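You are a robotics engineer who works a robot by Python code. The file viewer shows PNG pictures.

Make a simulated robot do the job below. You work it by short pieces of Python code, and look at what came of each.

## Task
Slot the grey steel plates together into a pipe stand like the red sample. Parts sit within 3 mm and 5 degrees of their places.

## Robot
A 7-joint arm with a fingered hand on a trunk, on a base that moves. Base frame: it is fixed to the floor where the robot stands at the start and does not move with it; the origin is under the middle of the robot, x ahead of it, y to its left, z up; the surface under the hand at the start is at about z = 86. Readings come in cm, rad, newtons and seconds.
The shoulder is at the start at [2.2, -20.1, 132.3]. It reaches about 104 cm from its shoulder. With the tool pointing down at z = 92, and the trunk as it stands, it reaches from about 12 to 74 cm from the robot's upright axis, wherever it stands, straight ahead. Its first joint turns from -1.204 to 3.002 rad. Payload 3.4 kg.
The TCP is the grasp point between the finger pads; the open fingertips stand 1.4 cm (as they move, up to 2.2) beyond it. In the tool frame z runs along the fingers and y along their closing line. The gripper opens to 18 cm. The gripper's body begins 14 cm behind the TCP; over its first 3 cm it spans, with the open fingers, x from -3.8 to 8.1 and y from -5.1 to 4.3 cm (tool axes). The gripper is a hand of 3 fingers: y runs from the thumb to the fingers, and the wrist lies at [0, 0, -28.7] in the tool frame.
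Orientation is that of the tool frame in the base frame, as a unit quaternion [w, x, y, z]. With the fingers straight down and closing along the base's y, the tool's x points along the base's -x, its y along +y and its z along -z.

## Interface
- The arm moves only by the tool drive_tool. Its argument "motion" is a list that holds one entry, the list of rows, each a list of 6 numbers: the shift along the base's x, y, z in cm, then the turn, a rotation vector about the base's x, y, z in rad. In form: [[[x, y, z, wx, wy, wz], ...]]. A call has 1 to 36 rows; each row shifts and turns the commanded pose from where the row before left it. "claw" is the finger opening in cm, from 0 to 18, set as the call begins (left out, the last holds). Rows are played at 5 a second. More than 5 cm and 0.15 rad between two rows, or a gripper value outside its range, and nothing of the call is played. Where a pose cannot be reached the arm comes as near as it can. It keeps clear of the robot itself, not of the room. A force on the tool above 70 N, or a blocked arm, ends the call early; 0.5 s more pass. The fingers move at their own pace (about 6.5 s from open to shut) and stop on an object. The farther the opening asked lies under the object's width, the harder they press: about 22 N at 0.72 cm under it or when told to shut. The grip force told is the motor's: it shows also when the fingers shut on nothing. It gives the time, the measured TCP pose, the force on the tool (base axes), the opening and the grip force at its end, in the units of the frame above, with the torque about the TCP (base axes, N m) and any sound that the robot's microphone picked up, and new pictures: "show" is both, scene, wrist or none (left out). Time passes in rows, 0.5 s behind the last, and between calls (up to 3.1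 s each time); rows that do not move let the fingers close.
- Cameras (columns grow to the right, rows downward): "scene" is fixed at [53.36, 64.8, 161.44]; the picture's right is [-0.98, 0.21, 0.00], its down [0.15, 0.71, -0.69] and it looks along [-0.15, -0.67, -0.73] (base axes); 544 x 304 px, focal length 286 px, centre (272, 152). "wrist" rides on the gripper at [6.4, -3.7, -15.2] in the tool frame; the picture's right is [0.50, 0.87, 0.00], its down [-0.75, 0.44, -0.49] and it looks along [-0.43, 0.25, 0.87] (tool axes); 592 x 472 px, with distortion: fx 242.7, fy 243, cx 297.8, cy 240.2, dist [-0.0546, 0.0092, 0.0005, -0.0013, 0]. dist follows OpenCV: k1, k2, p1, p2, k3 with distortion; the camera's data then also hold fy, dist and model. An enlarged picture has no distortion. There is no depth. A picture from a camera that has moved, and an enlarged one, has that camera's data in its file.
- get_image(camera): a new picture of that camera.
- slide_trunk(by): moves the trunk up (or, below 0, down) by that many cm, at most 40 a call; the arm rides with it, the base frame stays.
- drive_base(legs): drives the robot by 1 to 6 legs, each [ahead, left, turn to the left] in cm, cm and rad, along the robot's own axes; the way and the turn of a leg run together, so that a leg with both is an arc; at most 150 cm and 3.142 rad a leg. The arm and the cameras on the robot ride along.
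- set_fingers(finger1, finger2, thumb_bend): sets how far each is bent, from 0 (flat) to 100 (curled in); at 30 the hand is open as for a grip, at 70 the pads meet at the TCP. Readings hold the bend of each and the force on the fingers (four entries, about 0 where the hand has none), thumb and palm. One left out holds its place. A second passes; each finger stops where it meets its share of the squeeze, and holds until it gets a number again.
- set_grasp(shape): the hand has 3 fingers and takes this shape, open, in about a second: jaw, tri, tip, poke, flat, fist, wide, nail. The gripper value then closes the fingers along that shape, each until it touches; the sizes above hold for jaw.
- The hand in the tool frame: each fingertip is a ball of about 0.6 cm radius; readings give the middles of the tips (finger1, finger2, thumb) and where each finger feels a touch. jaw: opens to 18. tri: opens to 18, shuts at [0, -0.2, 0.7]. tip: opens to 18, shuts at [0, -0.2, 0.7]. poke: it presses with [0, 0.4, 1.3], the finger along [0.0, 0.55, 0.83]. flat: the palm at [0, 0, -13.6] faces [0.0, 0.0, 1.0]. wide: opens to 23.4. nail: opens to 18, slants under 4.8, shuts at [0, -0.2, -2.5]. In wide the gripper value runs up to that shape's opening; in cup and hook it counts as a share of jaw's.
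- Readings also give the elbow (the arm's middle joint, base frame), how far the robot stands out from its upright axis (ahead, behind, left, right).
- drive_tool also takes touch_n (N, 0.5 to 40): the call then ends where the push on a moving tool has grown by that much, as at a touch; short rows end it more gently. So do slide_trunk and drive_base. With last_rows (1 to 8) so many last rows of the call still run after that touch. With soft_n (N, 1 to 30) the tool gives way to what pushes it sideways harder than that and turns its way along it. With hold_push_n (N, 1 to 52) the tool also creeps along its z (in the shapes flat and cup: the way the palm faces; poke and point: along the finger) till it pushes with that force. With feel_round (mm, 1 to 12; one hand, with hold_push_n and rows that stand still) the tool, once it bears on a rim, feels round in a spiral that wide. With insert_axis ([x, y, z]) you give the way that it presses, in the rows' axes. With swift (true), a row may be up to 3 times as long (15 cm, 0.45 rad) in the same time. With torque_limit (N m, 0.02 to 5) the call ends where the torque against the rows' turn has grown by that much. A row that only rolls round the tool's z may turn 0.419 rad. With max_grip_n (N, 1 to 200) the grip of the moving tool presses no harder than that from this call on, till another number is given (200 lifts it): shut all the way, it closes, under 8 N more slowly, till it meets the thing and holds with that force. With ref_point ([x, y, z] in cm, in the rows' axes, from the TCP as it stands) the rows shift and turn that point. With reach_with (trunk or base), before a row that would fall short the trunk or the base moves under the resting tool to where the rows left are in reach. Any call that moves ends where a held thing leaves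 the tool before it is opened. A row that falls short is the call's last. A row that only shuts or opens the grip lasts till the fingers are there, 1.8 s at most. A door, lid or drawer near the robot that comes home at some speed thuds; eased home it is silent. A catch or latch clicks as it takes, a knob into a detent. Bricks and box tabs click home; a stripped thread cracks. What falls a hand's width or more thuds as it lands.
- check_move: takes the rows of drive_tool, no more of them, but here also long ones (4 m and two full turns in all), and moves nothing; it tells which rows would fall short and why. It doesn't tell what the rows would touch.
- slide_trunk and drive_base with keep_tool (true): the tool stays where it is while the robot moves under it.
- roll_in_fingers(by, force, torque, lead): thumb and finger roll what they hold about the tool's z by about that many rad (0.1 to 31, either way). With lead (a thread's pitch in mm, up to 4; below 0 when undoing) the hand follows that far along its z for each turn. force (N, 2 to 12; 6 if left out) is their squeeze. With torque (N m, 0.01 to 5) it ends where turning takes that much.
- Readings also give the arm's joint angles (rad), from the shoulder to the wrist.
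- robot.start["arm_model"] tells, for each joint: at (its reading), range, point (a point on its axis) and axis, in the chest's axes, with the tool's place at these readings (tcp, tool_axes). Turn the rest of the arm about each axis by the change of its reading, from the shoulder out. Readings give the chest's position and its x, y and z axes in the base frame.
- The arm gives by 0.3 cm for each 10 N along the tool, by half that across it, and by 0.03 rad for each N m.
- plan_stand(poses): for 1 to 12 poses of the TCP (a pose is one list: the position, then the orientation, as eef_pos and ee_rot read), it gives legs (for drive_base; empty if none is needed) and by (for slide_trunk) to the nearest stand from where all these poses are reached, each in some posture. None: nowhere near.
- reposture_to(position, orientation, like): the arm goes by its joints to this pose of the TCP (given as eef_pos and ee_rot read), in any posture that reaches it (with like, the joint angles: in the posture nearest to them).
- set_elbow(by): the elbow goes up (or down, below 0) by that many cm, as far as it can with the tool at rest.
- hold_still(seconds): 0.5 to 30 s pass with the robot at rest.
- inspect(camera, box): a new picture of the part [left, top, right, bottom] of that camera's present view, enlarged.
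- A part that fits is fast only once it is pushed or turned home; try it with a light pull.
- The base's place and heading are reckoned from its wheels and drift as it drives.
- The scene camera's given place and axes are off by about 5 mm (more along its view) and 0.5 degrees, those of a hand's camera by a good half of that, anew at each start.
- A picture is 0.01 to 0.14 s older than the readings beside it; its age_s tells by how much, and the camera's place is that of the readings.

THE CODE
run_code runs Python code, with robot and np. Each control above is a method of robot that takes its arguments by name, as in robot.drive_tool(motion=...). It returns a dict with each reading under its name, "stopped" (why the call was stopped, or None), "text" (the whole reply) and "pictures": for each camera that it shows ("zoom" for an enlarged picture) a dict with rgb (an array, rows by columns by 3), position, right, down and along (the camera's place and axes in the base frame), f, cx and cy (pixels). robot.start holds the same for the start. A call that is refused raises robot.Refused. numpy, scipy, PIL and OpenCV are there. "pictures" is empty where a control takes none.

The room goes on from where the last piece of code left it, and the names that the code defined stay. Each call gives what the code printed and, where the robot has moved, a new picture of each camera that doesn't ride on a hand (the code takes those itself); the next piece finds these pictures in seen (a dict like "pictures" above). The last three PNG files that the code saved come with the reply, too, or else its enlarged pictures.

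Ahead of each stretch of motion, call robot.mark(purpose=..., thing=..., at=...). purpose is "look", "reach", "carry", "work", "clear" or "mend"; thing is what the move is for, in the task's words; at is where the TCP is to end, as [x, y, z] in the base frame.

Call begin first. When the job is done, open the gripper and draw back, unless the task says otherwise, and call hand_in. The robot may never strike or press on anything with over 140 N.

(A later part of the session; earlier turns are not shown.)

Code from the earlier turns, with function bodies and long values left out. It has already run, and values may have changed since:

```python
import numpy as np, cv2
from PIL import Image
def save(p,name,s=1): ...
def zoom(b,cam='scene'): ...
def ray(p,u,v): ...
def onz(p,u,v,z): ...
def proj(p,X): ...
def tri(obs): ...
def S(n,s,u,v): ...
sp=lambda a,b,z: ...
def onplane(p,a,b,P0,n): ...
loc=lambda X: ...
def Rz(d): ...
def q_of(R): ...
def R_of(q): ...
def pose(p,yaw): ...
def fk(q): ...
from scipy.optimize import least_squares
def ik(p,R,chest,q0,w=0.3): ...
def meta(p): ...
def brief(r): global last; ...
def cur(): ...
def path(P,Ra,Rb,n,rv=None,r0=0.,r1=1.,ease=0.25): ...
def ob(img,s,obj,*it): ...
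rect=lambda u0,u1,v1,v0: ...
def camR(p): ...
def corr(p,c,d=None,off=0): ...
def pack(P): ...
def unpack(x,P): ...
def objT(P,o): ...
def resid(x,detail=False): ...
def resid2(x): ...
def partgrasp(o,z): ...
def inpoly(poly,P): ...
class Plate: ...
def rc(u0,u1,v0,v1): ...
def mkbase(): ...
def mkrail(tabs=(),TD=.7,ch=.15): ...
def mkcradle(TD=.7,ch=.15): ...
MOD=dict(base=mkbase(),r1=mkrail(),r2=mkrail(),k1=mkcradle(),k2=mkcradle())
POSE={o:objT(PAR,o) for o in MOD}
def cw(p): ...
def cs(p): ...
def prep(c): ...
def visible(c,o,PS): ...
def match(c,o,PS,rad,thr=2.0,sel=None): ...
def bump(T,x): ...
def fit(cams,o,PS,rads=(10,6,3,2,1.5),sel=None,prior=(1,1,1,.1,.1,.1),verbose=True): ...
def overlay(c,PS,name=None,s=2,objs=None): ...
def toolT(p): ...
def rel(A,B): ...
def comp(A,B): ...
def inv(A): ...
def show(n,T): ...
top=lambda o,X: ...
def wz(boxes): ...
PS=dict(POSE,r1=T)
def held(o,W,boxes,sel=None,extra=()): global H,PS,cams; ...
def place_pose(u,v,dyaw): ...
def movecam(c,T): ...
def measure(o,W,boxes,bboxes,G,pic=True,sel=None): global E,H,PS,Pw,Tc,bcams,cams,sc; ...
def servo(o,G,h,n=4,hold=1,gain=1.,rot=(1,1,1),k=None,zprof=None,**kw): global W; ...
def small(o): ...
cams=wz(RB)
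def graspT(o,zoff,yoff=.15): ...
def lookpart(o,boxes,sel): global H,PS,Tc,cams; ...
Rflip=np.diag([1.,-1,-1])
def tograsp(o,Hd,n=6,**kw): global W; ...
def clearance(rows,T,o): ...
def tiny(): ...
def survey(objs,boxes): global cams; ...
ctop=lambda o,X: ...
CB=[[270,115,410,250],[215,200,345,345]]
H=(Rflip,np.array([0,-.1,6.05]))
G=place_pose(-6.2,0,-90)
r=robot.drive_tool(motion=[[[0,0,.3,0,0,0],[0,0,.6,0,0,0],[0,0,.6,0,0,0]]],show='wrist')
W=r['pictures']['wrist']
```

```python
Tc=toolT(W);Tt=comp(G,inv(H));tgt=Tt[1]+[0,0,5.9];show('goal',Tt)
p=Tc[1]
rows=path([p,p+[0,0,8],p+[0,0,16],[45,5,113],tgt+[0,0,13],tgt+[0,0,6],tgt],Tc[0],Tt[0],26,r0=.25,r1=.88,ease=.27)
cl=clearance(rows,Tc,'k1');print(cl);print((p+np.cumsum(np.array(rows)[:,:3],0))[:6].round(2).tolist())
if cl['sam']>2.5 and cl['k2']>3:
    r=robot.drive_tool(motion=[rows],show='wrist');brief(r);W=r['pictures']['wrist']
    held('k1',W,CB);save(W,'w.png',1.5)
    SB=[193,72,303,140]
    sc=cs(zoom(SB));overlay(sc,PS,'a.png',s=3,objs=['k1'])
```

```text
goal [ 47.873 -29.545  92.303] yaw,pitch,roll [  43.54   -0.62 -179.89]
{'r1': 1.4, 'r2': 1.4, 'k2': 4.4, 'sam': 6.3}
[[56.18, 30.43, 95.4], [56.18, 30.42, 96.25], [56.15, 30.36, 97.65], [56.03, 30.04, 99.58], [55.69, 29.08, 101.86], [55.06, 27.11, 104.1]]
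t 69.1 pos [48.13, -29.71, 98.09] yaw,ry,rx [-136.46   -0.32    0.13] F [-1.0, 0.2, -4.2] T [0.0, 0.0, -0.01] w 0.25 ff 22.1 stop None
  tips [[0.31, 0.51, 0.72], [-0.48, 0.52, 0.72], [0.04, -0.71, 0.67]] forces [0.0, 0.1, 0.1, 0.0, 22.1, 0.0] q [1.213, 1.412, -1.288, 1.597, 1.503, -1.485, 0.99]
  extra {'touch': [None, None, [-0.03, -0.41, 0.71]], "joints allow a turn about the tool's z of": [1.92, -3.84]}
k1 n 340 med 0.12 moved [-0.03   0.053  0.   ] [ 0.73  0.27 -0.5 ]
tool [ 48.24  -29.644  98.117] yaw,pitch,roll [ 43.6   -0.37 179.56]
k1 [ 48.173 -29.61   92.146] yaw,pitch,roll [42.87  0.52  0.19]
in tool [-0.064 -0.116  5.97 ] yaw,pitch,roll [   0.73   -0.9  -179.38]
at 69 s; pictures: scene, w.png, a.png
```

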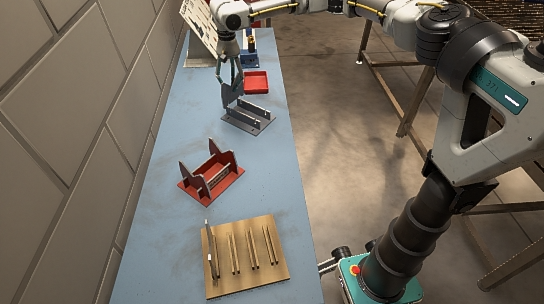

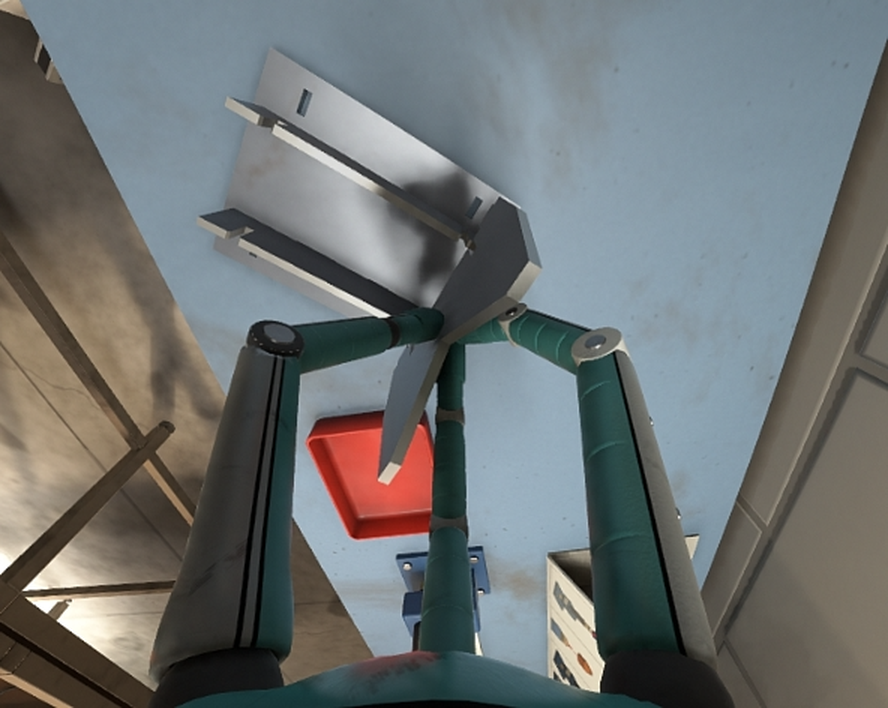

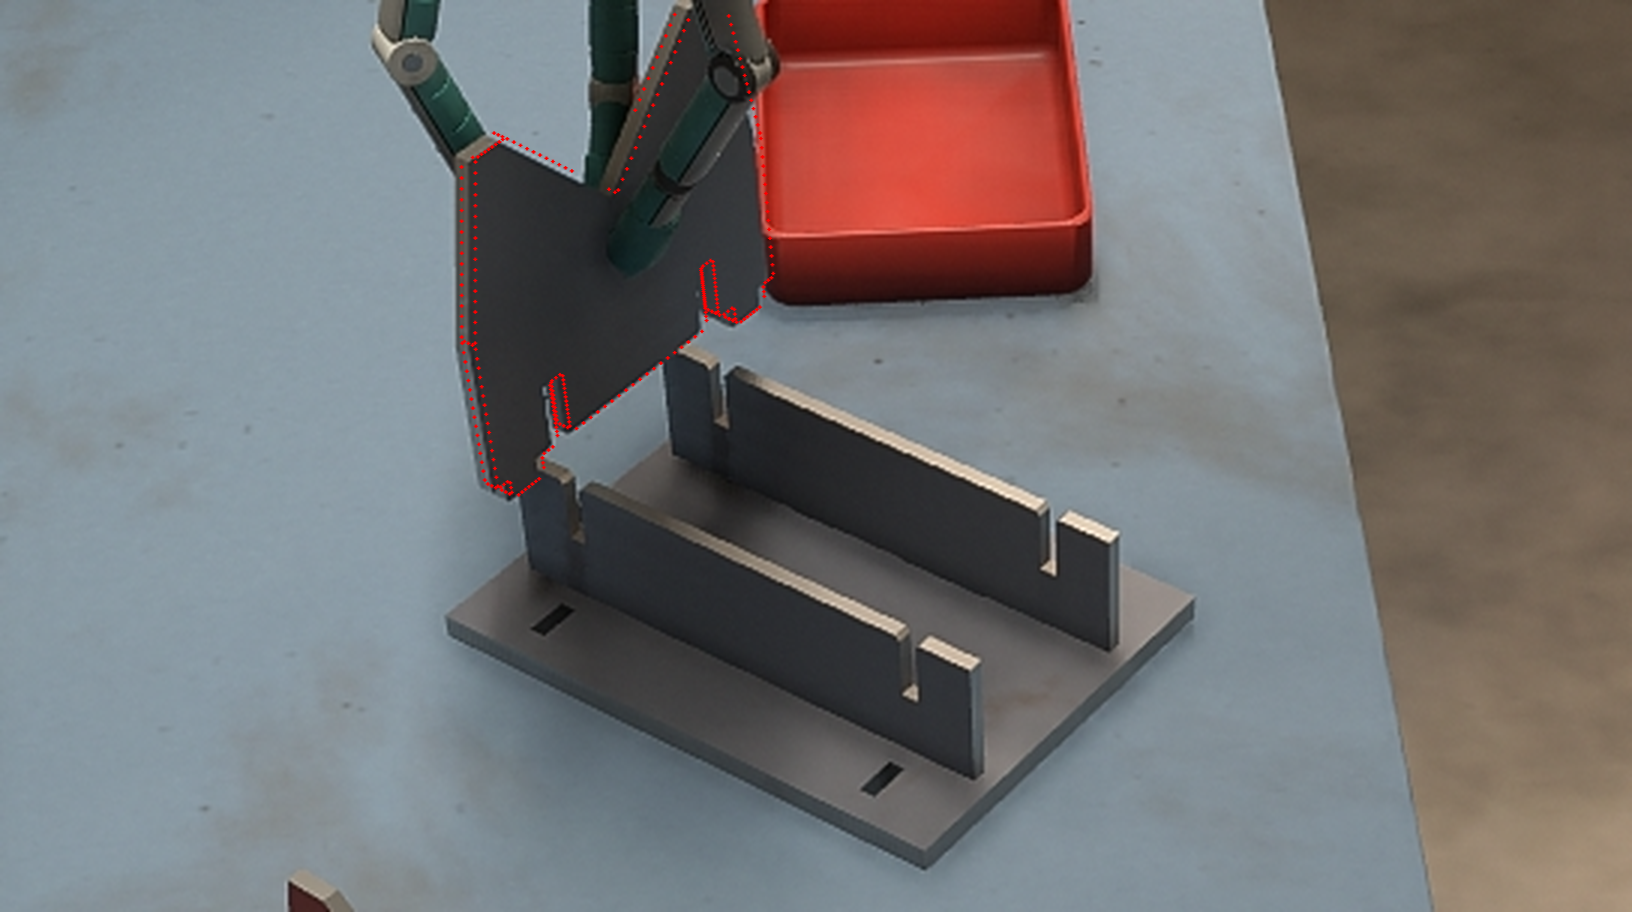

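```python
def fitgroup(cams,objs,PS,rads=(14,8,4,2,1.5),prior=(1,1,1,.05,.05,.1)):
    PS=dict(PS);T0=PS['base'];L={o:rel(T0,PS[o]) for o in objs};x=np.zeros(6);sel=lambda o,X:X[:,2]>(-.01 if o=='base' else .05)
    for rad in rads:
        M=[]
        for c in cams:
            for o in objs:
                i,uv,n,w=match(c,o,PS,max(1.5,rad*c.get('rs',1)),sel=sel)
                if len(i): M.append((c,MOD[o].X[i]@L[o][0].T+L[o][1],uv,n,w))
        def f(x):
            R,t=bump(T0,x);return np.concatenate([((proj(c,X@R.T+t)-uv)*n).sum(1)*w for c,X,uv,n,w in M]+[x/np.array(prior)])
        s=least_squares(f,x,loss='cauchy',f_scale=max(.4,rad/4),x_scale=[1,1,1,.1,.1,.1]);x=s.x
        for o in objs: PS[o]=comp(bump(T0,x),L[o])
    print('group n',len(s.fun),'med',round(float(np.median(abs(s.fun))),2),x[:3].round(3),np.degrees(x[3:]).round(2))
    return PS['base']
def measure2(o,objs,boxes,bboxes,s=2):
    global H,PS,cams,bcams,E,Tc,sc
    Pw=dict(POSE);Pw[o]=comp(toolT(W),H);cams=wz(boxes);bcams=wz(bboxes)
    Pw[o]=fit(cams,o,Pw);H=rel(toolT(W),Pw[o])
    Tb=fitgroup(bcams,objs,Pw)
    Cx=comp(POSE['base'],inv(Tb));cams=[movecam(c,Cx) for c in cams];bcams=[movecam(c,Cx) for c in bcams]
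    PS=dict(POSE);PS[o]=comp(Cx,Pw[o]);Tc=comp(Cx,toolT(W))
    show('in tool',H);E=rel(G,PS[o]);show('ERR wrist',E)
    sc=cs(zoom(SB));sc['rs']=.35
    Ts=fitgroup([sc],objs,PS,rads=(6,3,2),prior=(.3,.3,.002,1e-4,1e-4,.03));sc=movecam(sc,comp(POSE['base'],inv(Ts)))
    T2=fit(cams+[sc],o,PS,rads=(6,3,2,1.5));show('ERR both',rel(G,T2))
    overlay(sc,PS,'a.png',s=s,objs=[o])
AB=[[140,25,270,130],[120,110,260,220],[240,95,370,225]]
measure2('k1',['base','r1','r2'],CB,AB,3)
Image.fromarray(np.hstack([overlay(c,PS,s=1,objs=['base','r1','r2','k1']) for c in bcams])).save('b.png')
for o in ['r1','r2']: show(o,rel(POSE['base'],fit(bcams+[sc],o,PS,rads=(4,2,1.5))))
```

```text
k1 n 341 med 0.12 moved [ 0.  0. -0.] [ 0. -0. -0.]
group n 730 med 0.16 [0.03  0.16  0.093] [ 0.02  0.13 -0.08]
in tool [-0.064 -0.116  5.97 ] yaw,pitch,roll [   0.73   -0.9  -179.38]
ERR wrist [ 0.311 -0.37   5.706] yaw,pitch,roll [-0.37  0.5   0.31]
group n 779 med 0.15 [-0.009 -0.003  0.   ] [ 0.    0.   -0.04]
k1 n 626 med 0.19 moved [0.003 0.001 0.017] [-0.02 -0.    0.01]
ERR both [ 0.314 -0.369  5.723] yaw,pitch,roll [-0.36  0.49  0.29]
r1 n 659 med 0.12 moved [-0.001 -0.005  0.   ] [-0.05 -0.02 -0.  ]
r1 [ 0.033 -3.415  0.002] yaw,pitch,roll [-0.   -0.02 -0.05]
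r2 n 576 med 0.13 moved [0.002 0.001 0.011] [ 0.02 -0.07  0.03]
r2 [-0.019  3.417  0.013] yaw,pitch,roll [-179.97   -0.07    0.02]
at 69 s; pictures: a.png, b.png
```

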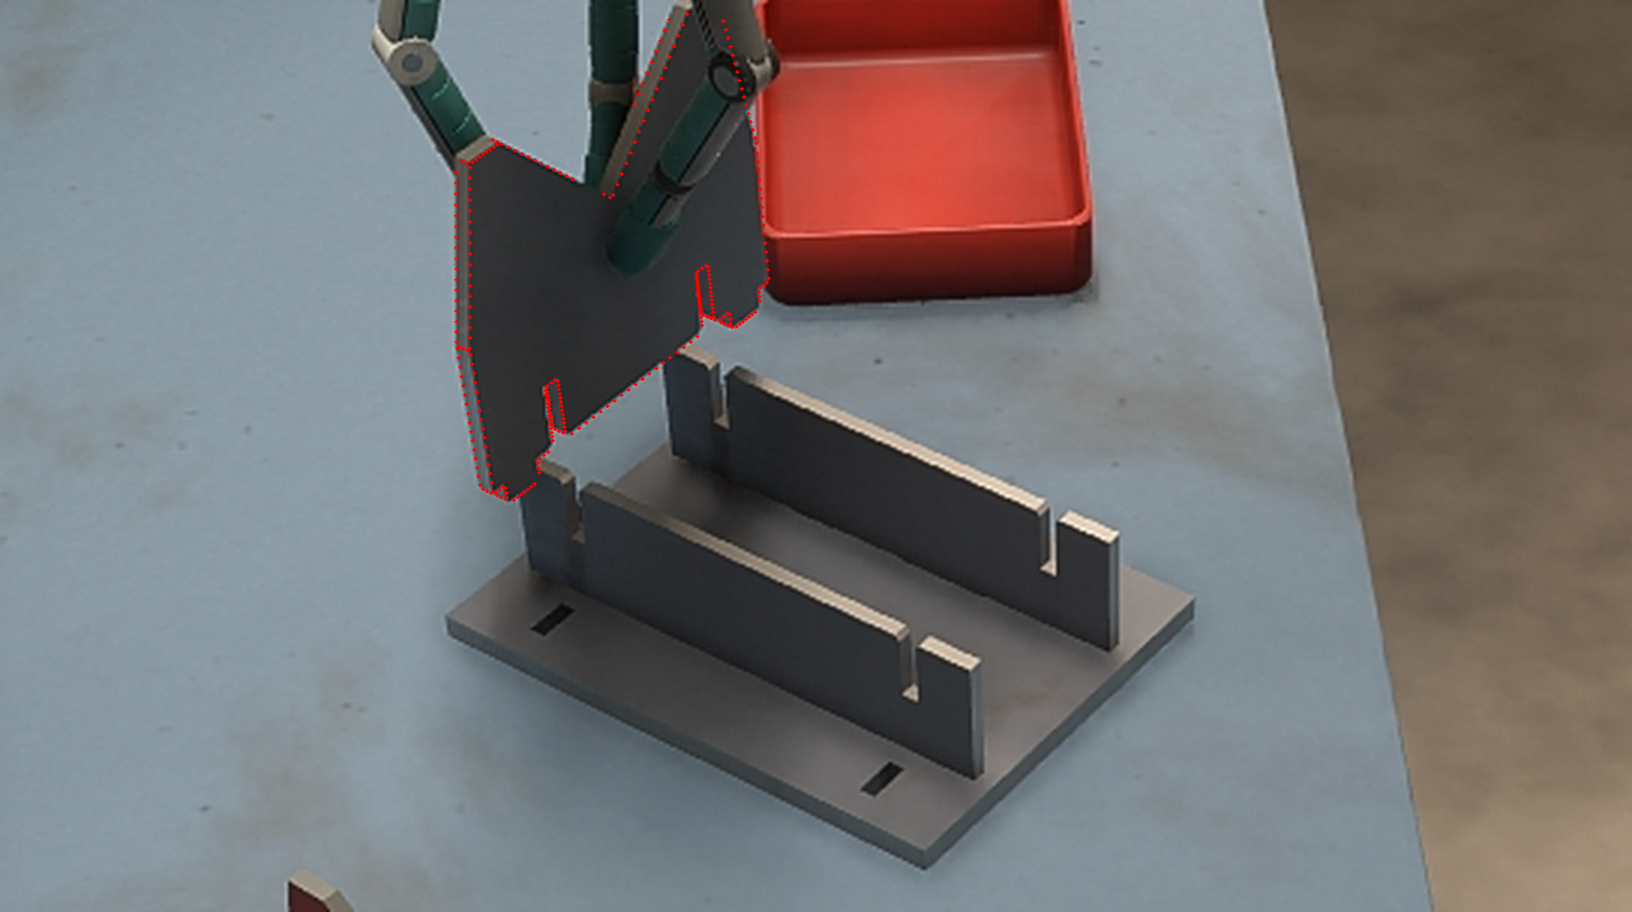

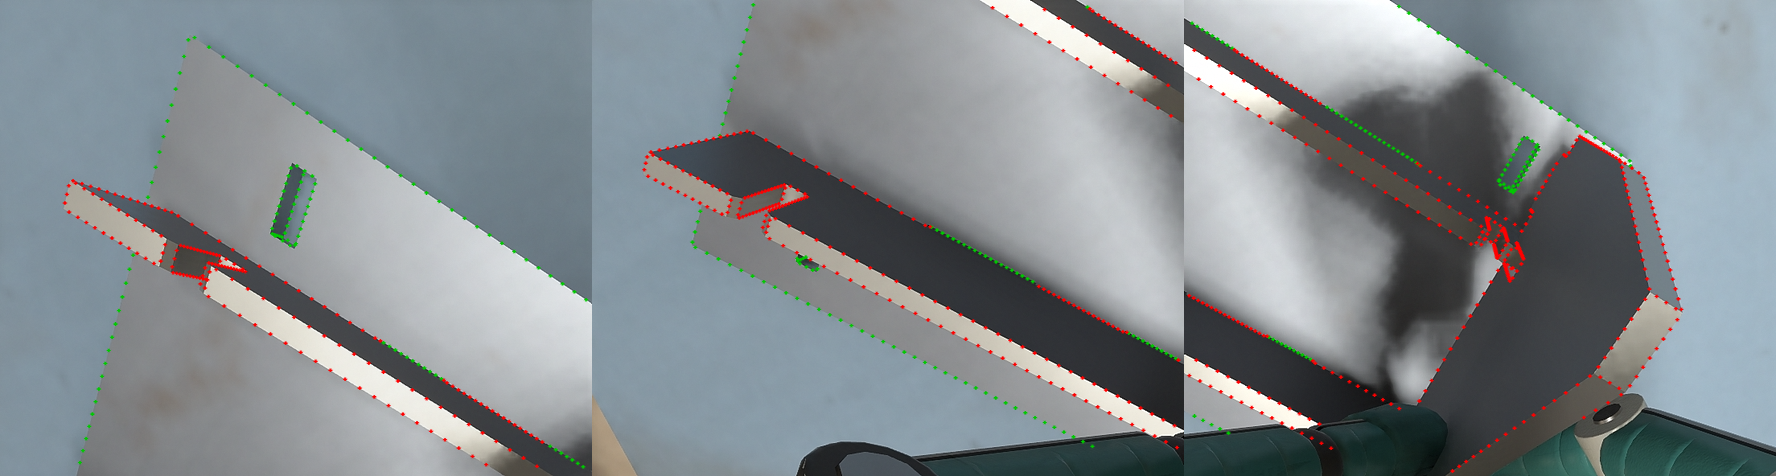

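```python
servo('k1',G,4.6);measure2('k1',['base','r1','r2'],CB,AB,1)
```

```text
cmd [-0.54   0.044 -1.106] [ 0.11 -0.58  0.38]
t 70.3 pos [47.53, -29.72, 96.9] yaw,ry,rx [-135.84   -0.81    0.45] F [0.4, 0.2, -4.3] T [-0.02, 0.02, -0.01] w 0.25 ff 22.0 stop None
  tips [[0.31, 0.51, 0.72], [-0.48, 0.52, 0.72], [0.04, -0.71, 0.67]] forces [0.0, 0.1, 0.0, 0.1, 22.1, 0.1] q [1.189, 1.429, -1.295, 1.614, 1.51, -1.445, 0.981]
  extra {'touch': [None, None, [-0.01, -0.47, 0.69]], "joints allow a turn about the tool's z of": [1.92, -3.84]}
k1 n 341 med 0.12 moved [-0.001  0.001 -0.001] [ 0.01  0.01 -0.  ]
group n 688 med 0.16 [0.169 0.212 0.109] [0.05 0.02 0.03]
in tool [-0.065 -0.117  5.971] yaw,pitch,roll [   0.73   -0.91 -179.37]
ERR wrist [0.038 0.137 4.595] yaw,pitch,roll [ 0.14 -0.16  0.36]
group n 734 med 0.15 [-0.008 -0.003  0.   ] [ 0.    0.   -0.04]
k1 n 651 med 0.18 moved [0.002 0.    0.01 ] [-0.01 -0.    0.01]
ERR both [0.04  0.137 4.606] yaw,pitch,roll [ 0.15 -0.17  0.34]
at 70 s; pictures: scene, a.png
```

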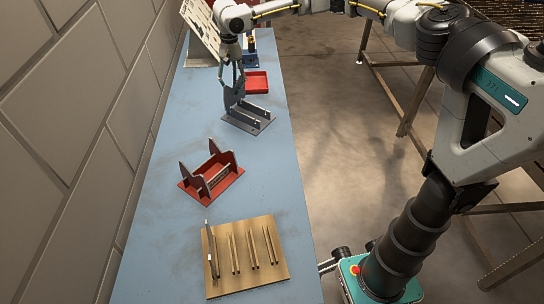

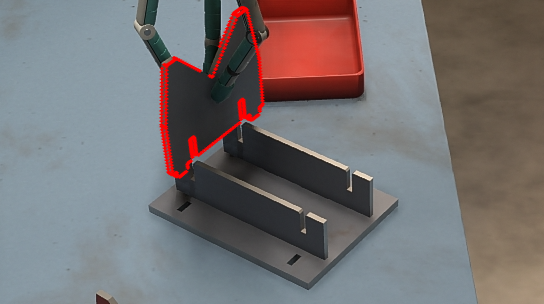

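```python
servo('k1',G,2.45,k=2,zprof=[.3,.6,1,1,1,1,1,.8],gain=.75,rot=(.6,0,0),touch_n=5)
AB=[[120,10,260,125],[105,100,250,220],[235,95,370,225]]
measure2('k1',['base','r1','r2'],CB,AB,1);tiny()
```

```text
cmd [ 0.038 -0.083 -2.145] [-0.12 -0.11  0.  ]
t 72.4 pos [47.53, -29.7, 94.85] yaw,ry,rx [-135.69   -0.76    0.56] F [0.7, 0.0, -4.6] T [0.0, -0.01, -0.02] w 0.25 ff 22.1 stop None
  tips [[0.31, 0.51, 0.72], [-0.48, 0.52, 0.72], [0.04, -0.71, 0.67]] forces [0.0, 0.0, 0.0, 0.0, 22.1, 0.0] q [1.157, 1.421, -1.309, 1.602, 1.503, -1.4, 0.977]
  extra {'touch': [None, None, [0.05, -0.46, 0.74]], "joints allow a turn about the tool's z of": [1.92, -3.84]}
k1 n 327 med 0.14 moved [ 0.012  0.001 -0.   ] [ 0.03 -0.15 -0.02]
group n 618 med 0.18 [0.073 0.152 0.176] [ 0.18  0.08 -0.05]
in tool [-0.053 -0.118  5.971] yaw,pitch,roll [   0.75   -0.76 -179.34]
ERR wrist [-0.012  0.11   2.557] yaw,pitch,roll [ 0.14 -0.32  0.39]
group n 630 med 0.14 [-0.003  0.     0.   ] [ 0.    0.   -0.09]
k1 n 566 med 0.2 moved [ 0.002 -0.     0.007] [-0.01 -0.01  0.  ]
ERR both [-0.01   0.109  2.564] yaw,pitch,roll [ 0.15 -0.33  0.38]
at 72 s; pictures: scene, a.png
```

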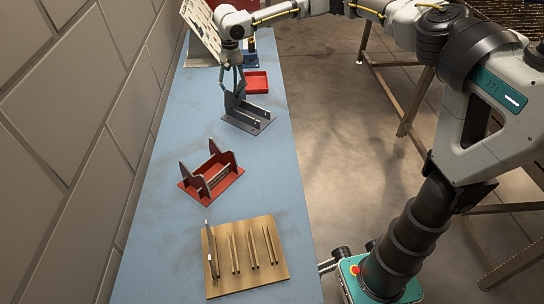

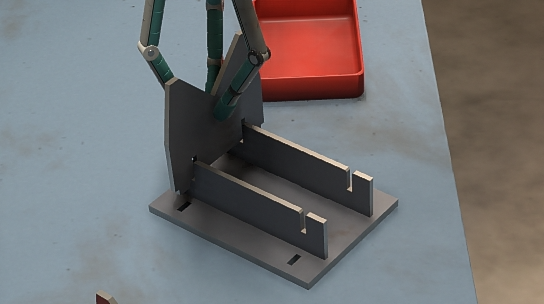

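```python
servo('k1',G,1.7,k=1,zprof=[.1,.3,.7,1,1,1,1],gain=.85,rot=(.5,.5,0),touch_n=5)
measure2('k1',['base','r1','r2'],CB,AB,1);tiny()
```

```text
cmd [ 0.07  -0.039 -0.857] [-0.21 -0.01  0.  ]
t 74.5 pos [47.65, -29.72, 93.83] yaw,ry,rx [-135.85   -1.28   -0.1 ] F [0.1, 1.1, -3.4] T [0.02, 0.01, -0.03] w 0.25 ff 22.2 stop None
  tips [[0.31, 0.51, 0.72], [-0.41, 0.43, 0.67], [0.04, -0.71, 0.67]] forces [0.0, 0.0, 0.1, 0.0, 22.3, 0.0] q [1.14, 1.419, -1.316, 1.604, 1.487, -1.374, 0.986]
  extra {'touch': [None, None, [0.08, -0.4, 0.76]], "joints allow a turn about the tool's z of": [1.92, -3.84]}
k1 n 278 med 0.13 moved [-0.013  0.035 -0.001] [0.39 0.16 0.24]
group n 608 med 0.18 [0.036 0.162 0.162] [ 0.15  0.   -0.1 ]
in tool [-0.065 -0.153  5.971] yaw,pitch,roll [   0.51   -0.92 -178.95]
ERR wrist [-0.005 -0.004  1.574] yaw,pitch,roll [ 0.39 -0.03  0.17]
group n 642 med 0.15 [-0.007 -0.002  0.   ] [ 0.    0.   -0.05]
k1 n 516 med 0.19 moved [ 0.002 -0.001  0.005] [-0.01 -0.    0.  ]
ERR both [-0.003 -0.005  1.578] yaw,pitch,roll [ 0.39 -0.03  0.16]
at 75 s; pictures: scene, a.png
```

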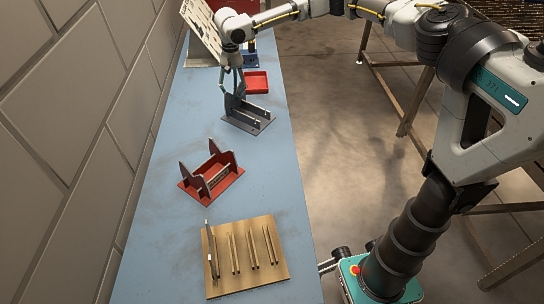

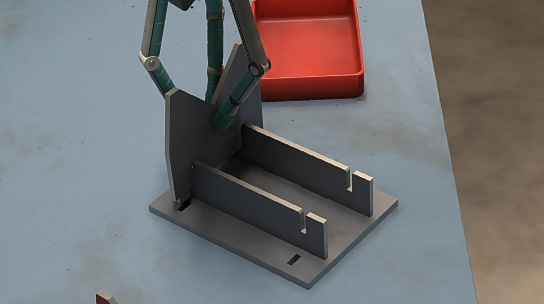

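```python
servo('k1',G,0.85,k=2,n=4,gain=1,rot=(0,0,1),touch_n=5)
measure2('k1',['base','r1','r2'],CB,AB,1);tiny()
```

```text
cmd [-0.     0.006 -0.724] [ 0.    0.   -0.39]
t 75.8 pos [47.63, -29.64, 93.27] yaw,ry,rx [-136.31   -1.13   -0.04] F [-0.5, 0.1, -3.6] T [0.01, 0.01, -0.02] w 0.25 ff 22.4 stop None
  tips [[0.31, 0.51, 0.72], [-0.38, 0.51, 0.69], [0.04, -0.71, 0.67]] forces [0.1, 0.0, 0.0, 0.0, 22.4, 0.0] q [1.129, 1.414, -1.319, 1.597, 1.487, -1.361, 0.991]
  extra {'touch': [None, None, [0.03, -0.42, 0.71]], "joints allow a turn about the tool's z of": [1.92, -3.84]}
k1 n 262 med 0.12 moved [ 0.03  -0.005  0.001] [-0.09 -0.34  0.47]
group n 590 med 0.18 [ 0.067  0.171 -0.036] [ 0.14 -0.06 -0.08]
in tool [-0.035 -0.148  5.971] yaw,pitch,roll [   0.04   -0.56 -179.04]
ERR wrist [-0.005  0.001  0.958] yaw,pitch,roll [ 0.39 -0.35  0.21]
group n 640 med 0.14 [-0.005 -0.001  0.   ] [ 0.    0.   -0.06]
k1 n 503 med 0.18 moved [ 0.002 -0.003  0.001] [-0.02 -0.01 -0.01]
ERR both [-0.003 -0.002  0.959] yaw,pitch,roll [ 0.38 -0.36  0.19]
at 76 s; pictures: scene, a.png
```

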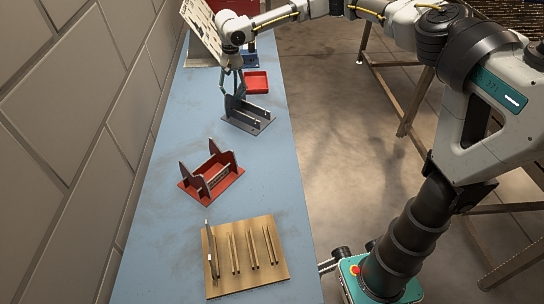

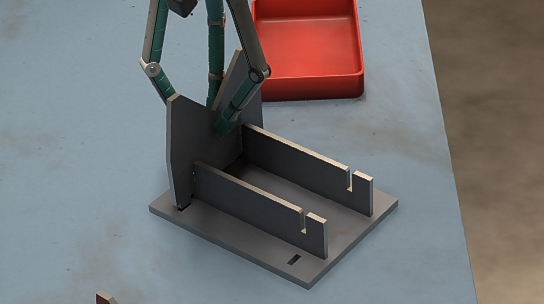

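```python
rows=[[0,0,-.03,0,0,-.012],[0,0,-.05,0,0,-.01],[0,0,-.1,0,0,0],[0,0,-.12,0,0,0],[0,0,-.12,0,0,0],[0,0,-.1,0,0,0],[0]*6]
r=robot.drive_tool(motion=[rows],show='wrist',touch_n=6);brief(r);W=r['pictures']['wrist']
measure2('k1',['base','r1','r2'],CB,AB,1);tiny()
for o in ['r1','r2','base']: show(o,rel(POSE['base'],fit(bcams+[sc],o,PS,rads=(4,2,1.5),verbose=False)))
```

```text
t 77.4 pos [47.47, -29.69, 92.74] yaw,ry,rx [-137.54   -1.      0.27] F [0.1, -0.3, -4.3] T [0.02, -0.01, 0.02] w 0.25 ff 21.7 stop None
  tips [[0.31, 0.51, 0.72], [-0.38, 0.51, 0.69], [0.04, -0.71, 0.67]] forces [0.0, 0.1, 0.1, 0.0, 22.2, 0.0] q [1.121, 1.408, -1.321, 1.59, 1.487, -1.353, 1.011]
  extra {'touch': [None, None, [0.07, -0.39, 0.73]], "joints allow a turn about the tool's z of": [1.92, -3.84]}
k1 n 280 med 0.13 moved [ 0.013 -0.02   0.   ] [-0.23 -0.12  0.76]
group n 565 med 0.17 [-0.035  0.186  0.113] [ 0.12  0.   -0.09]
in tool [-0.021 -0.128  5.971] yaw,pitch,roll [  -0.71   -0.44 -179.26]
ERR wrist [-0.006  0.021  0.408] yaw,pitch,roll [-0.12 -0.45  0.11]
group n 627 med 0.14 [-0.004  0.     0.   ] [ 0.   -0.   -0.08]
k1 n 480 med 0.18 moved [0.    0.001 0.002] [0. 0. 0.]
ERR both [-0.006  0.021  0.409] yaw,pitch,roll [-0.12 -0.45  0.11]
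r1 [ 0.035 -3.414 -0.004] yaw,pitch,roll [-0.02 -0.09 -0.06]
r2 [-0.016  3.419  0.014] yaw,pitch,roll [-179.98   -0.03    0.  ]
base [ 0.004  0.001 -0.012] yaw,pitch,roll [ 0.01 -0.02 -0.  ]
at 77 s; pictures: scene, a.png
```

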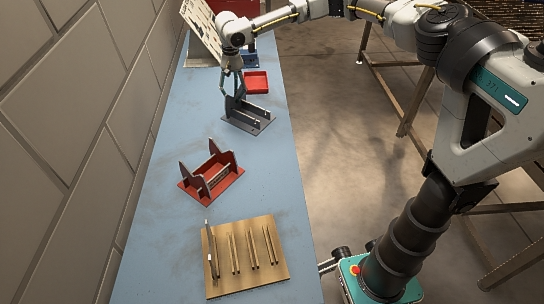

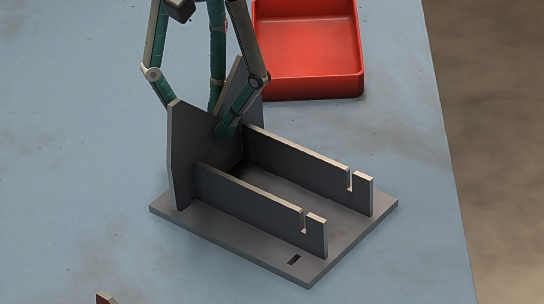

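```python
robot.mark(purpose='work',thing='first grey V cradle plate',at=[47.6,-29.7,92.3])
rows=[[0,0,-.16,0,0,.003]]*3+[[0,0,-.12,0,0,0],[0,0,-.1,0,0,0],[0]*6,[0]*6]
r=robot.drive_tool(motion=[rows],show='wrist',touch_n=10);brief(r);W=r['pictures']['wrist']
measure2('k1',['base','r1','r2'],CB,AB,1);tiny()
```

```text
t 79.0 pos [47.55, -29.65, 92.19] yaw,ry,rx [-137.08   -1.04    0.16] F [0.2, 0.1, 1.9] T [-0.02, -0.02, 0.01] w 0.26 ff 21.7 stop None
  tips [[0.31, 0.51, 0.72], [-0.38, 0.51, 0.69], [0.07, -0.73, 0.57]] forces [0.1, 0.0, 0.0, 0.0, 23.2, 0.0] q [1.114, 1.403, -1.321, 1.58, 1.485, -1.344, 0.998]
  extra {'mean force': [-0.19, 0.4, 1.97], 'touch': [None, None, [0.06, -0.46, 0.75]], "joints allow a turn about the tool's z of": [1.92, -3.84]}
k1 n 248 med 0.16 moved [-0.041 -0.029  0.054] [-0.18  0.5  -0.29]
group n 543 med 0.17 [-0.05   0.142  0.033] [ 0.11 -0.   -0.13]
in tool [-0.062 -0.098  5.917] yaw,pitch,roll [  -0.43   -0.94 -179.44]
ERR wrist [-0.017  0.005  0.017] yaw,pitch,roll [ 0.1  -0.   -0.08]
group n 618 med 0.14 [-0.006  0.001  0.   ] [ 0.   -0.   -0.12]
k1 n 431 med 0.19 moved [ 0.    -0.001  0.001] [-0.01  0.   -0.  ]
ERR both [-0.017  0.003  0.019] yaw,pitch,roll [ 0.1   0.   -0.08]
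at 79 s; pictures: scene, a.png
```

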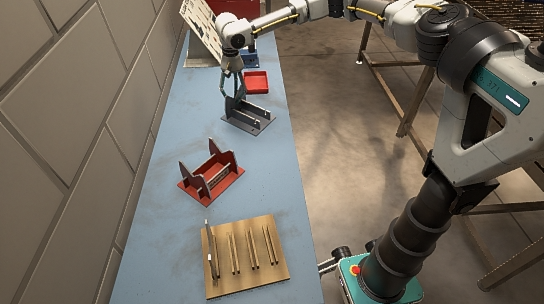

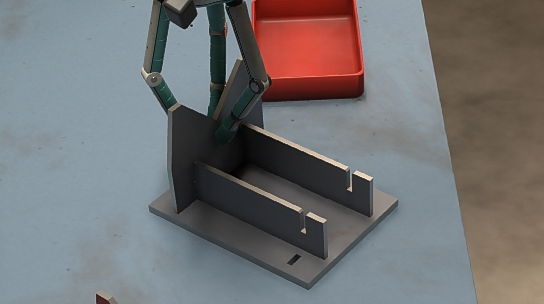

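```python
POSE['k1']=PS['k1']
robot.mark(purpose='clear',thing='first grey V cradle plate',at=[47.7,-29.8,99.0])
ty=Tc[0][:,1]*[1,1,0]
rows=[[0,0,.15,0,0,0],[0]*6,[0]*6,[0]*6,[ty[0]*.15,ty[1]*.15,.3,0,0,0],[ty[0]*.15,ty[1]*.15,1,0,0,0],[0,0,1.7,0,0,0],[0,0,2,0,0,0],[0,0,1.7,0,0,0]]
r=robot.drive_tool(motion=[rows],claw=3.4,show='wrist');brief(r);W=r['pictures']['wrist']
Pw=dict(POSE);bc=wz([[140,25,270,130],[120,110,260,220],[240,95,370,225],[230,200,360,330]]);Tb=fitgroup(bc,['base','r1','r2'],Pw)
bc=[movecam(c,comp(POSE['base'],inv(Tb))) for c in bc];POSE['k1']=fit(bc,'k1',POSE,rads=(6,3,2,1.5));show('k1',rel(G,POSE['k1']))
Tg=graspT('k2',6.1)
robot.mark(purpose='reach',thing='second grey V cradle plate',at=Tg[1].round(1).tolist())
Tc=toolT(W);tgt=Tg[1]+[.5,-.15,3.8]
rows=path([Tc[1],Tc[1]+[0,3,9],[53,5,107],tgt+[0,0,11],tgt+[0,0,6],tgt],Tc[0],Tg[0],22,r0=.05,r1=.8,ease=.25)
X=Tc[1]+np.cumsum(np.array(rows)[:,:3],0);print(X[::2].round(1).tolist())
r=robot.drive_tool(motion=[rows],show='wrist');brief(r);W=r['pictures']['wrist']
lookpart('k2',[[280,130,440,260],[230,200,370,350]],ctop)
```

```text
t 81.4 pos [47.65, -29.9, 99.1] yaw,ry,rx [-137.08   -1.04    0.16] F [0.1, -0.1, 0.6] T [0.0, 0.0, 0.0] w 3.51 ff 0.0 stop None
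  tips [[2.14, 1.2, 0.71], [-2.07, 1.15, 0.7], [0.01, -2.3, 0.69]] forces [0.1, 0.0, 0.0, 0.1, 0.1, 0.0] q [1.189, 1.431, -1.243, 1.613, 1.51, -1.497, 0.997]
  extra {"joints allow a turn about the tool's z of": [1.92, -3.84]}
group n 829 med 0.15 [0.059 0.142 0.059] [ 0.17  0.15 -0.09]
k1 n 281 med 0.11 moved [-0.003 -0.012 -0.03 ] [ 0.12  0.02 -0.  ]
k1 [-0.02  -0.007 -0.013] yaw,pitch,roll [0.1  0.02 0.04]
[[47.8, -29.6, 99.5], [48.0, -27.5, 101.7], [48.9, -22.0, 104.0], [50.4, -14.0, 105.5], [52.1, -5.9, 106.3], [54.0, 2.2, 106.6], [56.0, 10.2, 106.6], [58.1, 18.3, 106.0], [60.2, 26.0, 104.4], [61.6, 30.3, 100.7], [61.7, 30.7, 97.7]]
t 86.2 pos [61.77, 30.51, 97.24] yaw,ry,rx [-88.54  -0.16   0.33] F [0.6, -0.3, 0.0] T [0.01, 0.01, -0.01] w 3.51 ff 0.0 stop None
  tips [[2.14, 1.2, 0.71], [-2.07, 1.15, 0.7], [0.01, -2.3, 0.69]] forces [0.0, 0.0, 0.0, 0.0, 0.1, 0.0] q [1.316, 0.346, -1.375, 1.546, 1.316, -1.662, 1.141]
  extra {"joints allow a turn about the tool's z of": [1.92, -4.014]}
k2 n 211 med 0.12 moved [-0.248 -0.194  0.001] [-0.04  0.18  0.08]
k2 [61.237 30.613 87.487] yaw,pitch,roll [91.66  0.18 -0.04]
in tool [-0.048 -0.597  9.75 ] yaw,pitch,roll [  -0.23   -0.41 -179.79]
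at 86 s; pictures: scene, a.png
```

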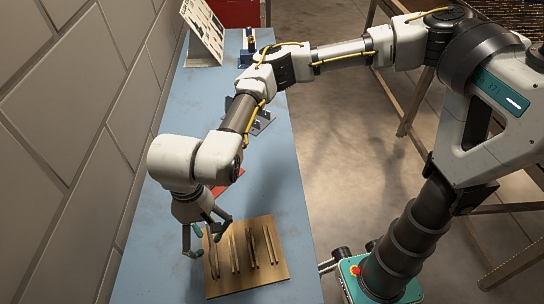

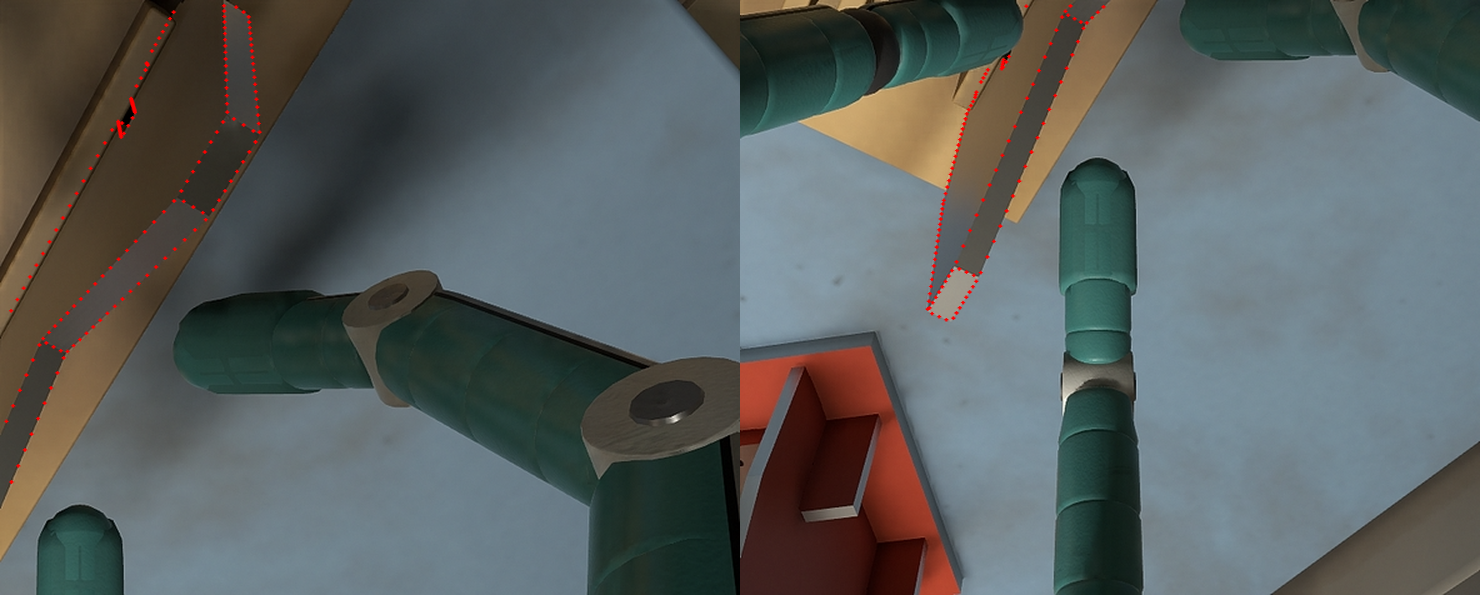

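```python
POSE['k1']=comp(G,(Rz(.1),np.array([-.018,-.002,0.003])))
tograsp('k2',[0.0,-.14,6.1],n=6,touch_n=6)
lookpart('k2',CB,ctop)
```

```text
cmd [-0.4189  0.0009 -3.6527] [-0.4172  0.1976  0.2253]
t 88.4 pos [61.24, 30.6, 93.41] yaw,ry,rx [-88.22   0.08  -0.24] F [0.3, 0.4, -0.1] T [-0.02, 0.04, -0.01] w 3.51 ff 0.1 stop None
  tips [[2.14, 1.2, 0.71], [-2.07, 1.15, 0.7], [0.01, -2.3, 0.69]] forces [0.1, 0.0, 0.0, 0.0, 0.0, 0.0] q [1.279, 0.34, -1.417, 1.534, 1.285, -1.614, 1.136]
  extra {"joints allow a turn about the tool's z of": [1.92, -4.014]}
k2 n 226 med 0.13 moved [-0.124 -0.179 -0.045] [-0.01  0.12 -0.07]
k2 [61.219 30.738 87.441] yaw,pitch,roll [91.52  0.12 -0.02]
in tool [ 0.034 -0.051  6.071] yaw,pitch,roll [  0.11   0.15 179.88]
at 88 s; pictures: scene, a.png
```

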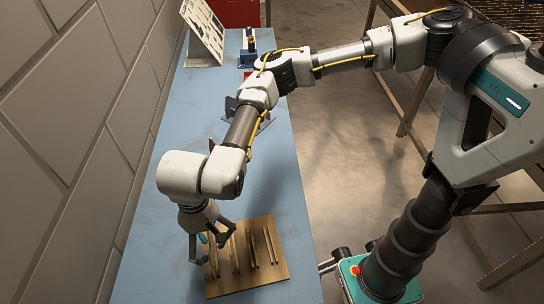

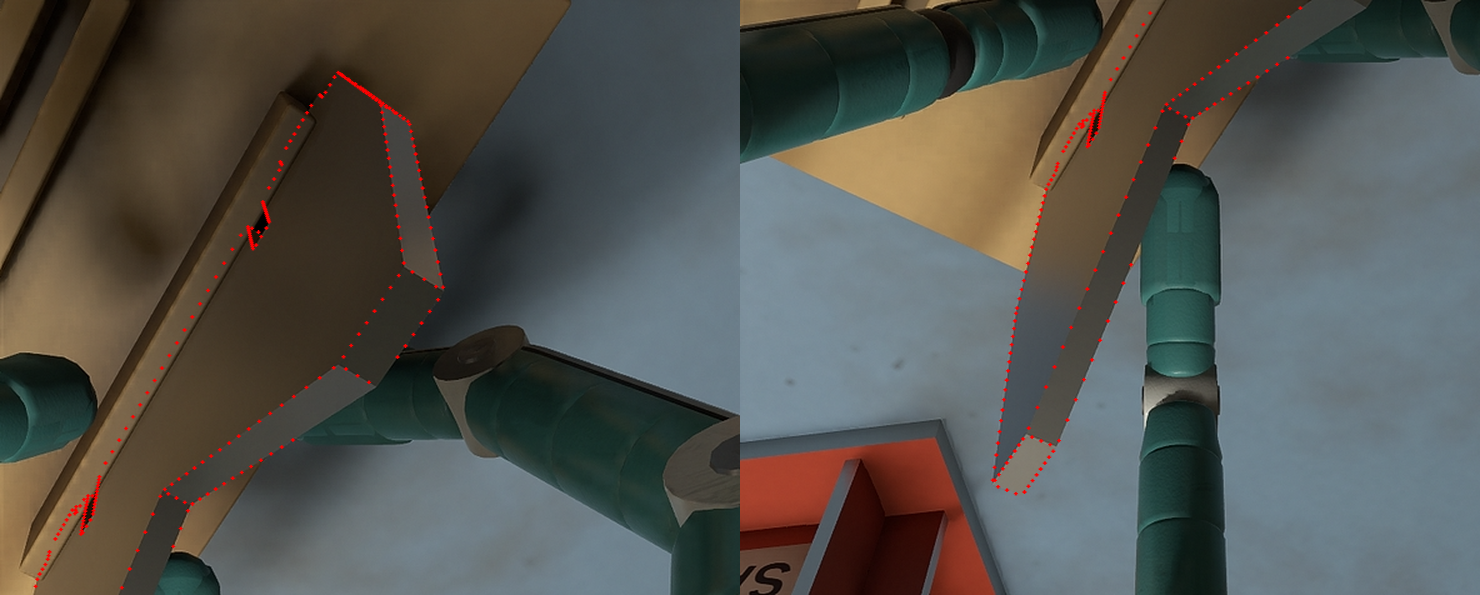

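```python
r=robot.drive_tool(motion=[[[0]*6]*7],claw=0,show='wrist');brief(r);W=r['pictures']['wrist']
held('k2',W,CB,ctop)
if r['finger forces'][4]>15:
    G=place_pose(6.2,0,-90)
    robot.mark(purpose='carry',thing='second grey V cradle plate',at=(G[1]+[0,0,6.0]).round(1).tolist())
    r=robot.drive_tool(motion=[[[0,0,.3,0,0,0],[0,0,.6,0,0,0],[0,0,.6,0,0,0]]],show='wrist');brief(r);W=r['pictures']['wrist']
    held('k2',W,CB,ctop)
Image.fromarray(np.hstack([overlay(c,PS,s=1,objs=['k2']) for c in cams])).save('a.png')
```

```text
t 91.6 pos [61.23, 30.61, 93.53] yaw,ry,rx [-88.22   0.08  -0.24] F [0.5, 0.1, 0.5] T [0.01, -0.01, 0.02] w 0.6 ff 22.2 stop None
  tips [[0.11, 0.52, 0.57], [-0.56, 0.48, 0.48], [-0.02, -0.69, 0.62]] forces [0.0, 0.1, 0.1, 0.1, 21.0, 0.1] q [1.279, 0.34, -1.419, 1.532, 1.283, -1.613, 1.134]
  extra {'mean force': [0.01, 0.24, 0.08], 'touch': [None, None, [0.06, -0.5, 0.52]], "joints allow a turn about the tool's z of": [1.92, -4.014]}
k2 n 209 med 0.14 moved [-0.029  0.031  0.061] [ 0.21 -0.01 -0.12]
tool [61.165 30.644 93.579] yaw,pitch,roll [  91.81    0.15 -179.88]
k2 [61.071 30.63  87.569] yaw,pitch,roll [91.58  0.    0.21]
in tool [ 0.005 -0.083  6.011] yaw,pitch,roll [   0.23    0.15 -179.91]
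t 92.7 pos [61.23, 30.59, 94.99] yaw,ry,rx [-88.22   0.08  -0.24] F [0.7, 0.0, -3.7] T [0.0, -0.05, -0.01] w 0.6 ff 22.0 stop None
  tips [[0.11, 0.52, 0.57], [-0.56, 0.48, 0.48], [-0.02, -0.69, 0.62]] forces [0.0, 0.1, 0.1, 0.0, 20.6, 0.1] q [1.295, 0.346, -1.403, 1.55, 1.299, -1.637, 1.143]
  extra {'touch': [None, None, [-0.05, -0.35, 0.62]], "joints allow a turn about the tool's z of": [2.094, -4.014]}
k2 n 200 med 0.12 moved [-0.136 -0.041 -0.021] [-0.44  1.43 -0.72]
tool [61.183 30.679 95.105] yaw,pitch,roll [ 91.77   0.21 179.96]
k2 [61.15  30.525 89.073] yaw,pitch,roll [90.8   1.48 -0.41]
in tool [-0.131 -0.042  6.032] yaw,pitch,roll [  0.96  -1.27 179.64]
at 93 s; pictures: scene, a.png
```

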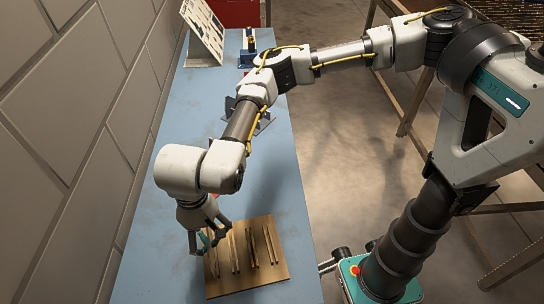

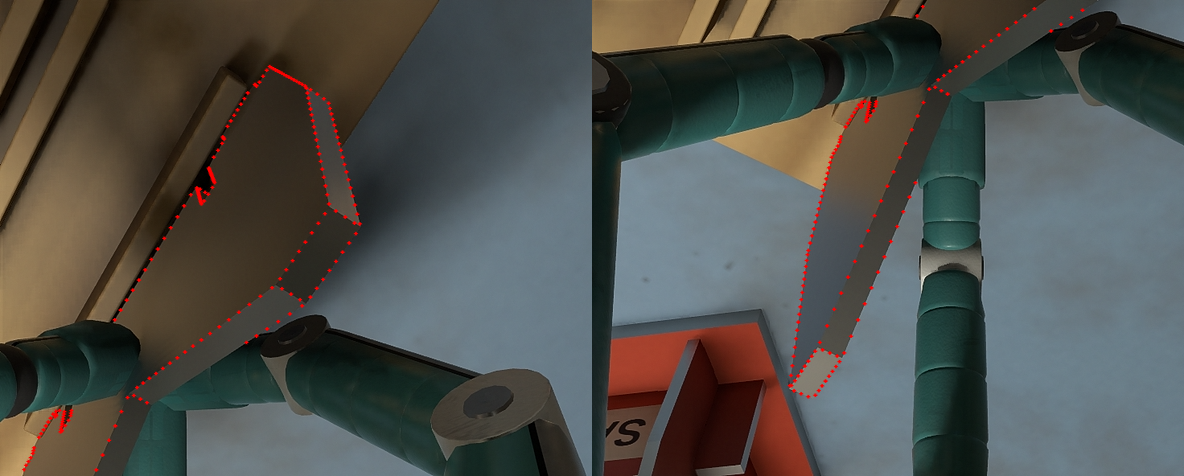

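```python
Tc=toolT(W);Tt=comp(G,inv(H));tgt=Tt[1]+[-.35,0,6.2];show('goal',Tt)
p=Tc[1]
rows=path([p,p+[0,0,8],p+[0,0,17],[44,10,113],tgt+[0,0,10],tgt+[0,0,5],tgt],Tc[0],Tt[0],26,r0=.25,r1=.88,ease=.27)
cl=clearance(rows,Tc,'k2');print(cl)
if cl['sam']>2.5 and cl['k1']>3:
    r=robot.drive_tool(motion=[rows],show='wrist');brief(r);W=r['pictures']['wrist']
    held('k2',W,CB);held('k2',W,CB);save(W,'w.png',1.5)
    AB=[[240,100,380,215],[340,130,470,260],[230,200,370,330]]
    measure2('k2',['base','r1','r2','k1'],CB,AB,2)
    Image.fromarray(np.hstack([overlay(c,PS,s=1) for c in bcams])).save('b.png')
```

```text
goal [ 39.388 -20.507  92.367] yaw,pitch,roll [  44.28   -1.28 -179.66]
{'r1': 1.5, 'r2': 1.7, 'k1': 12.1, 'sam': 6.8}
t 98.3 pos [38.93, -20.72, 98.6] yaw,ry,rx [-135.69   -0.38    0.9 ] F [-0.4, 0.3, -4.3] T [-0.02, 0.0, -0.02] w 0.59 ff 22.1 stop None
  tips [[0.11, 0.52, 0.57], [-0.56, 0.37, 0.49], [-0.02, -0.69, 0.62]] forces [0.0, 0.0, 0.1, 0.1, 20.7, 0.1] q [1.162, 1.641, -1.309, 2.08, 1.525, -1.414, 1.244]
  extra {'touch': [None, None, [0.05, -0.37, 0.53]], "joints allow a turn about the tool's z of": [1.745, -4.189]}
k2 n 128 med 0.38 moved [-0.078 -0.018 -0.029] [-0.87  0.39 -0.84]
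tool [ 39.181 -20.563  98.485] yaw,pitch,roll [  44.25   -0.72 -179.55]
k2 [ 39.035 -20.605  92.424] yaw,pitch,roll [42.45  0.94 -0.78]
in tool [-0.211 -0.025  6.059] yaw,pitch,roll [  1.81  -1.65 178.75]
k2 n 125 med 0.36 moved [0.001 0.001 0.   ] [-0.   -0.01  0.  ]
tool [ 39.181 -20.563  98.485] yaw,pitch,roll [  44.25   -0.72 -179.55]
k2 [ 39.035 -20.604  92.424] yaw,pitch,roll [42.46  0.94 -0.78]
in tool [-0.209 -0.026  6.059] yaw,pitch,roll [  1.8   -1.64 178.75]
k2 n 128 med 0.35 moved [-0.001 -0.001  0.002] [-0.02  0.02 -0.  ]
group n 731 med 0.16 [ 0.138  0.147 -0.005] [ 0.17 -0.02 -0.05]
in tool [-0.21  -0.024  6.057] yaw,pitch,roll [  1.81  -1.66 178.72]
ERR wrist [-0.203 -0.043  6.095] yaw,pitch,roll [-0.82  0.79 -0.83]
group n 785 med 0.16 [-0.02  -0.007  0.   ] [ 0.    0.   -0.03]
k2 n 333 med 0.42 moved [0.006 0.006 0.005] [ 0.12 -0.07  0.1 ]
ERR both [-0.197 -0.037  6.1  ] yaw,pitch,roll [-0.72  0.72 -0.71]
at 98 s; pictures: scene, w.png, a.png, b.png
```

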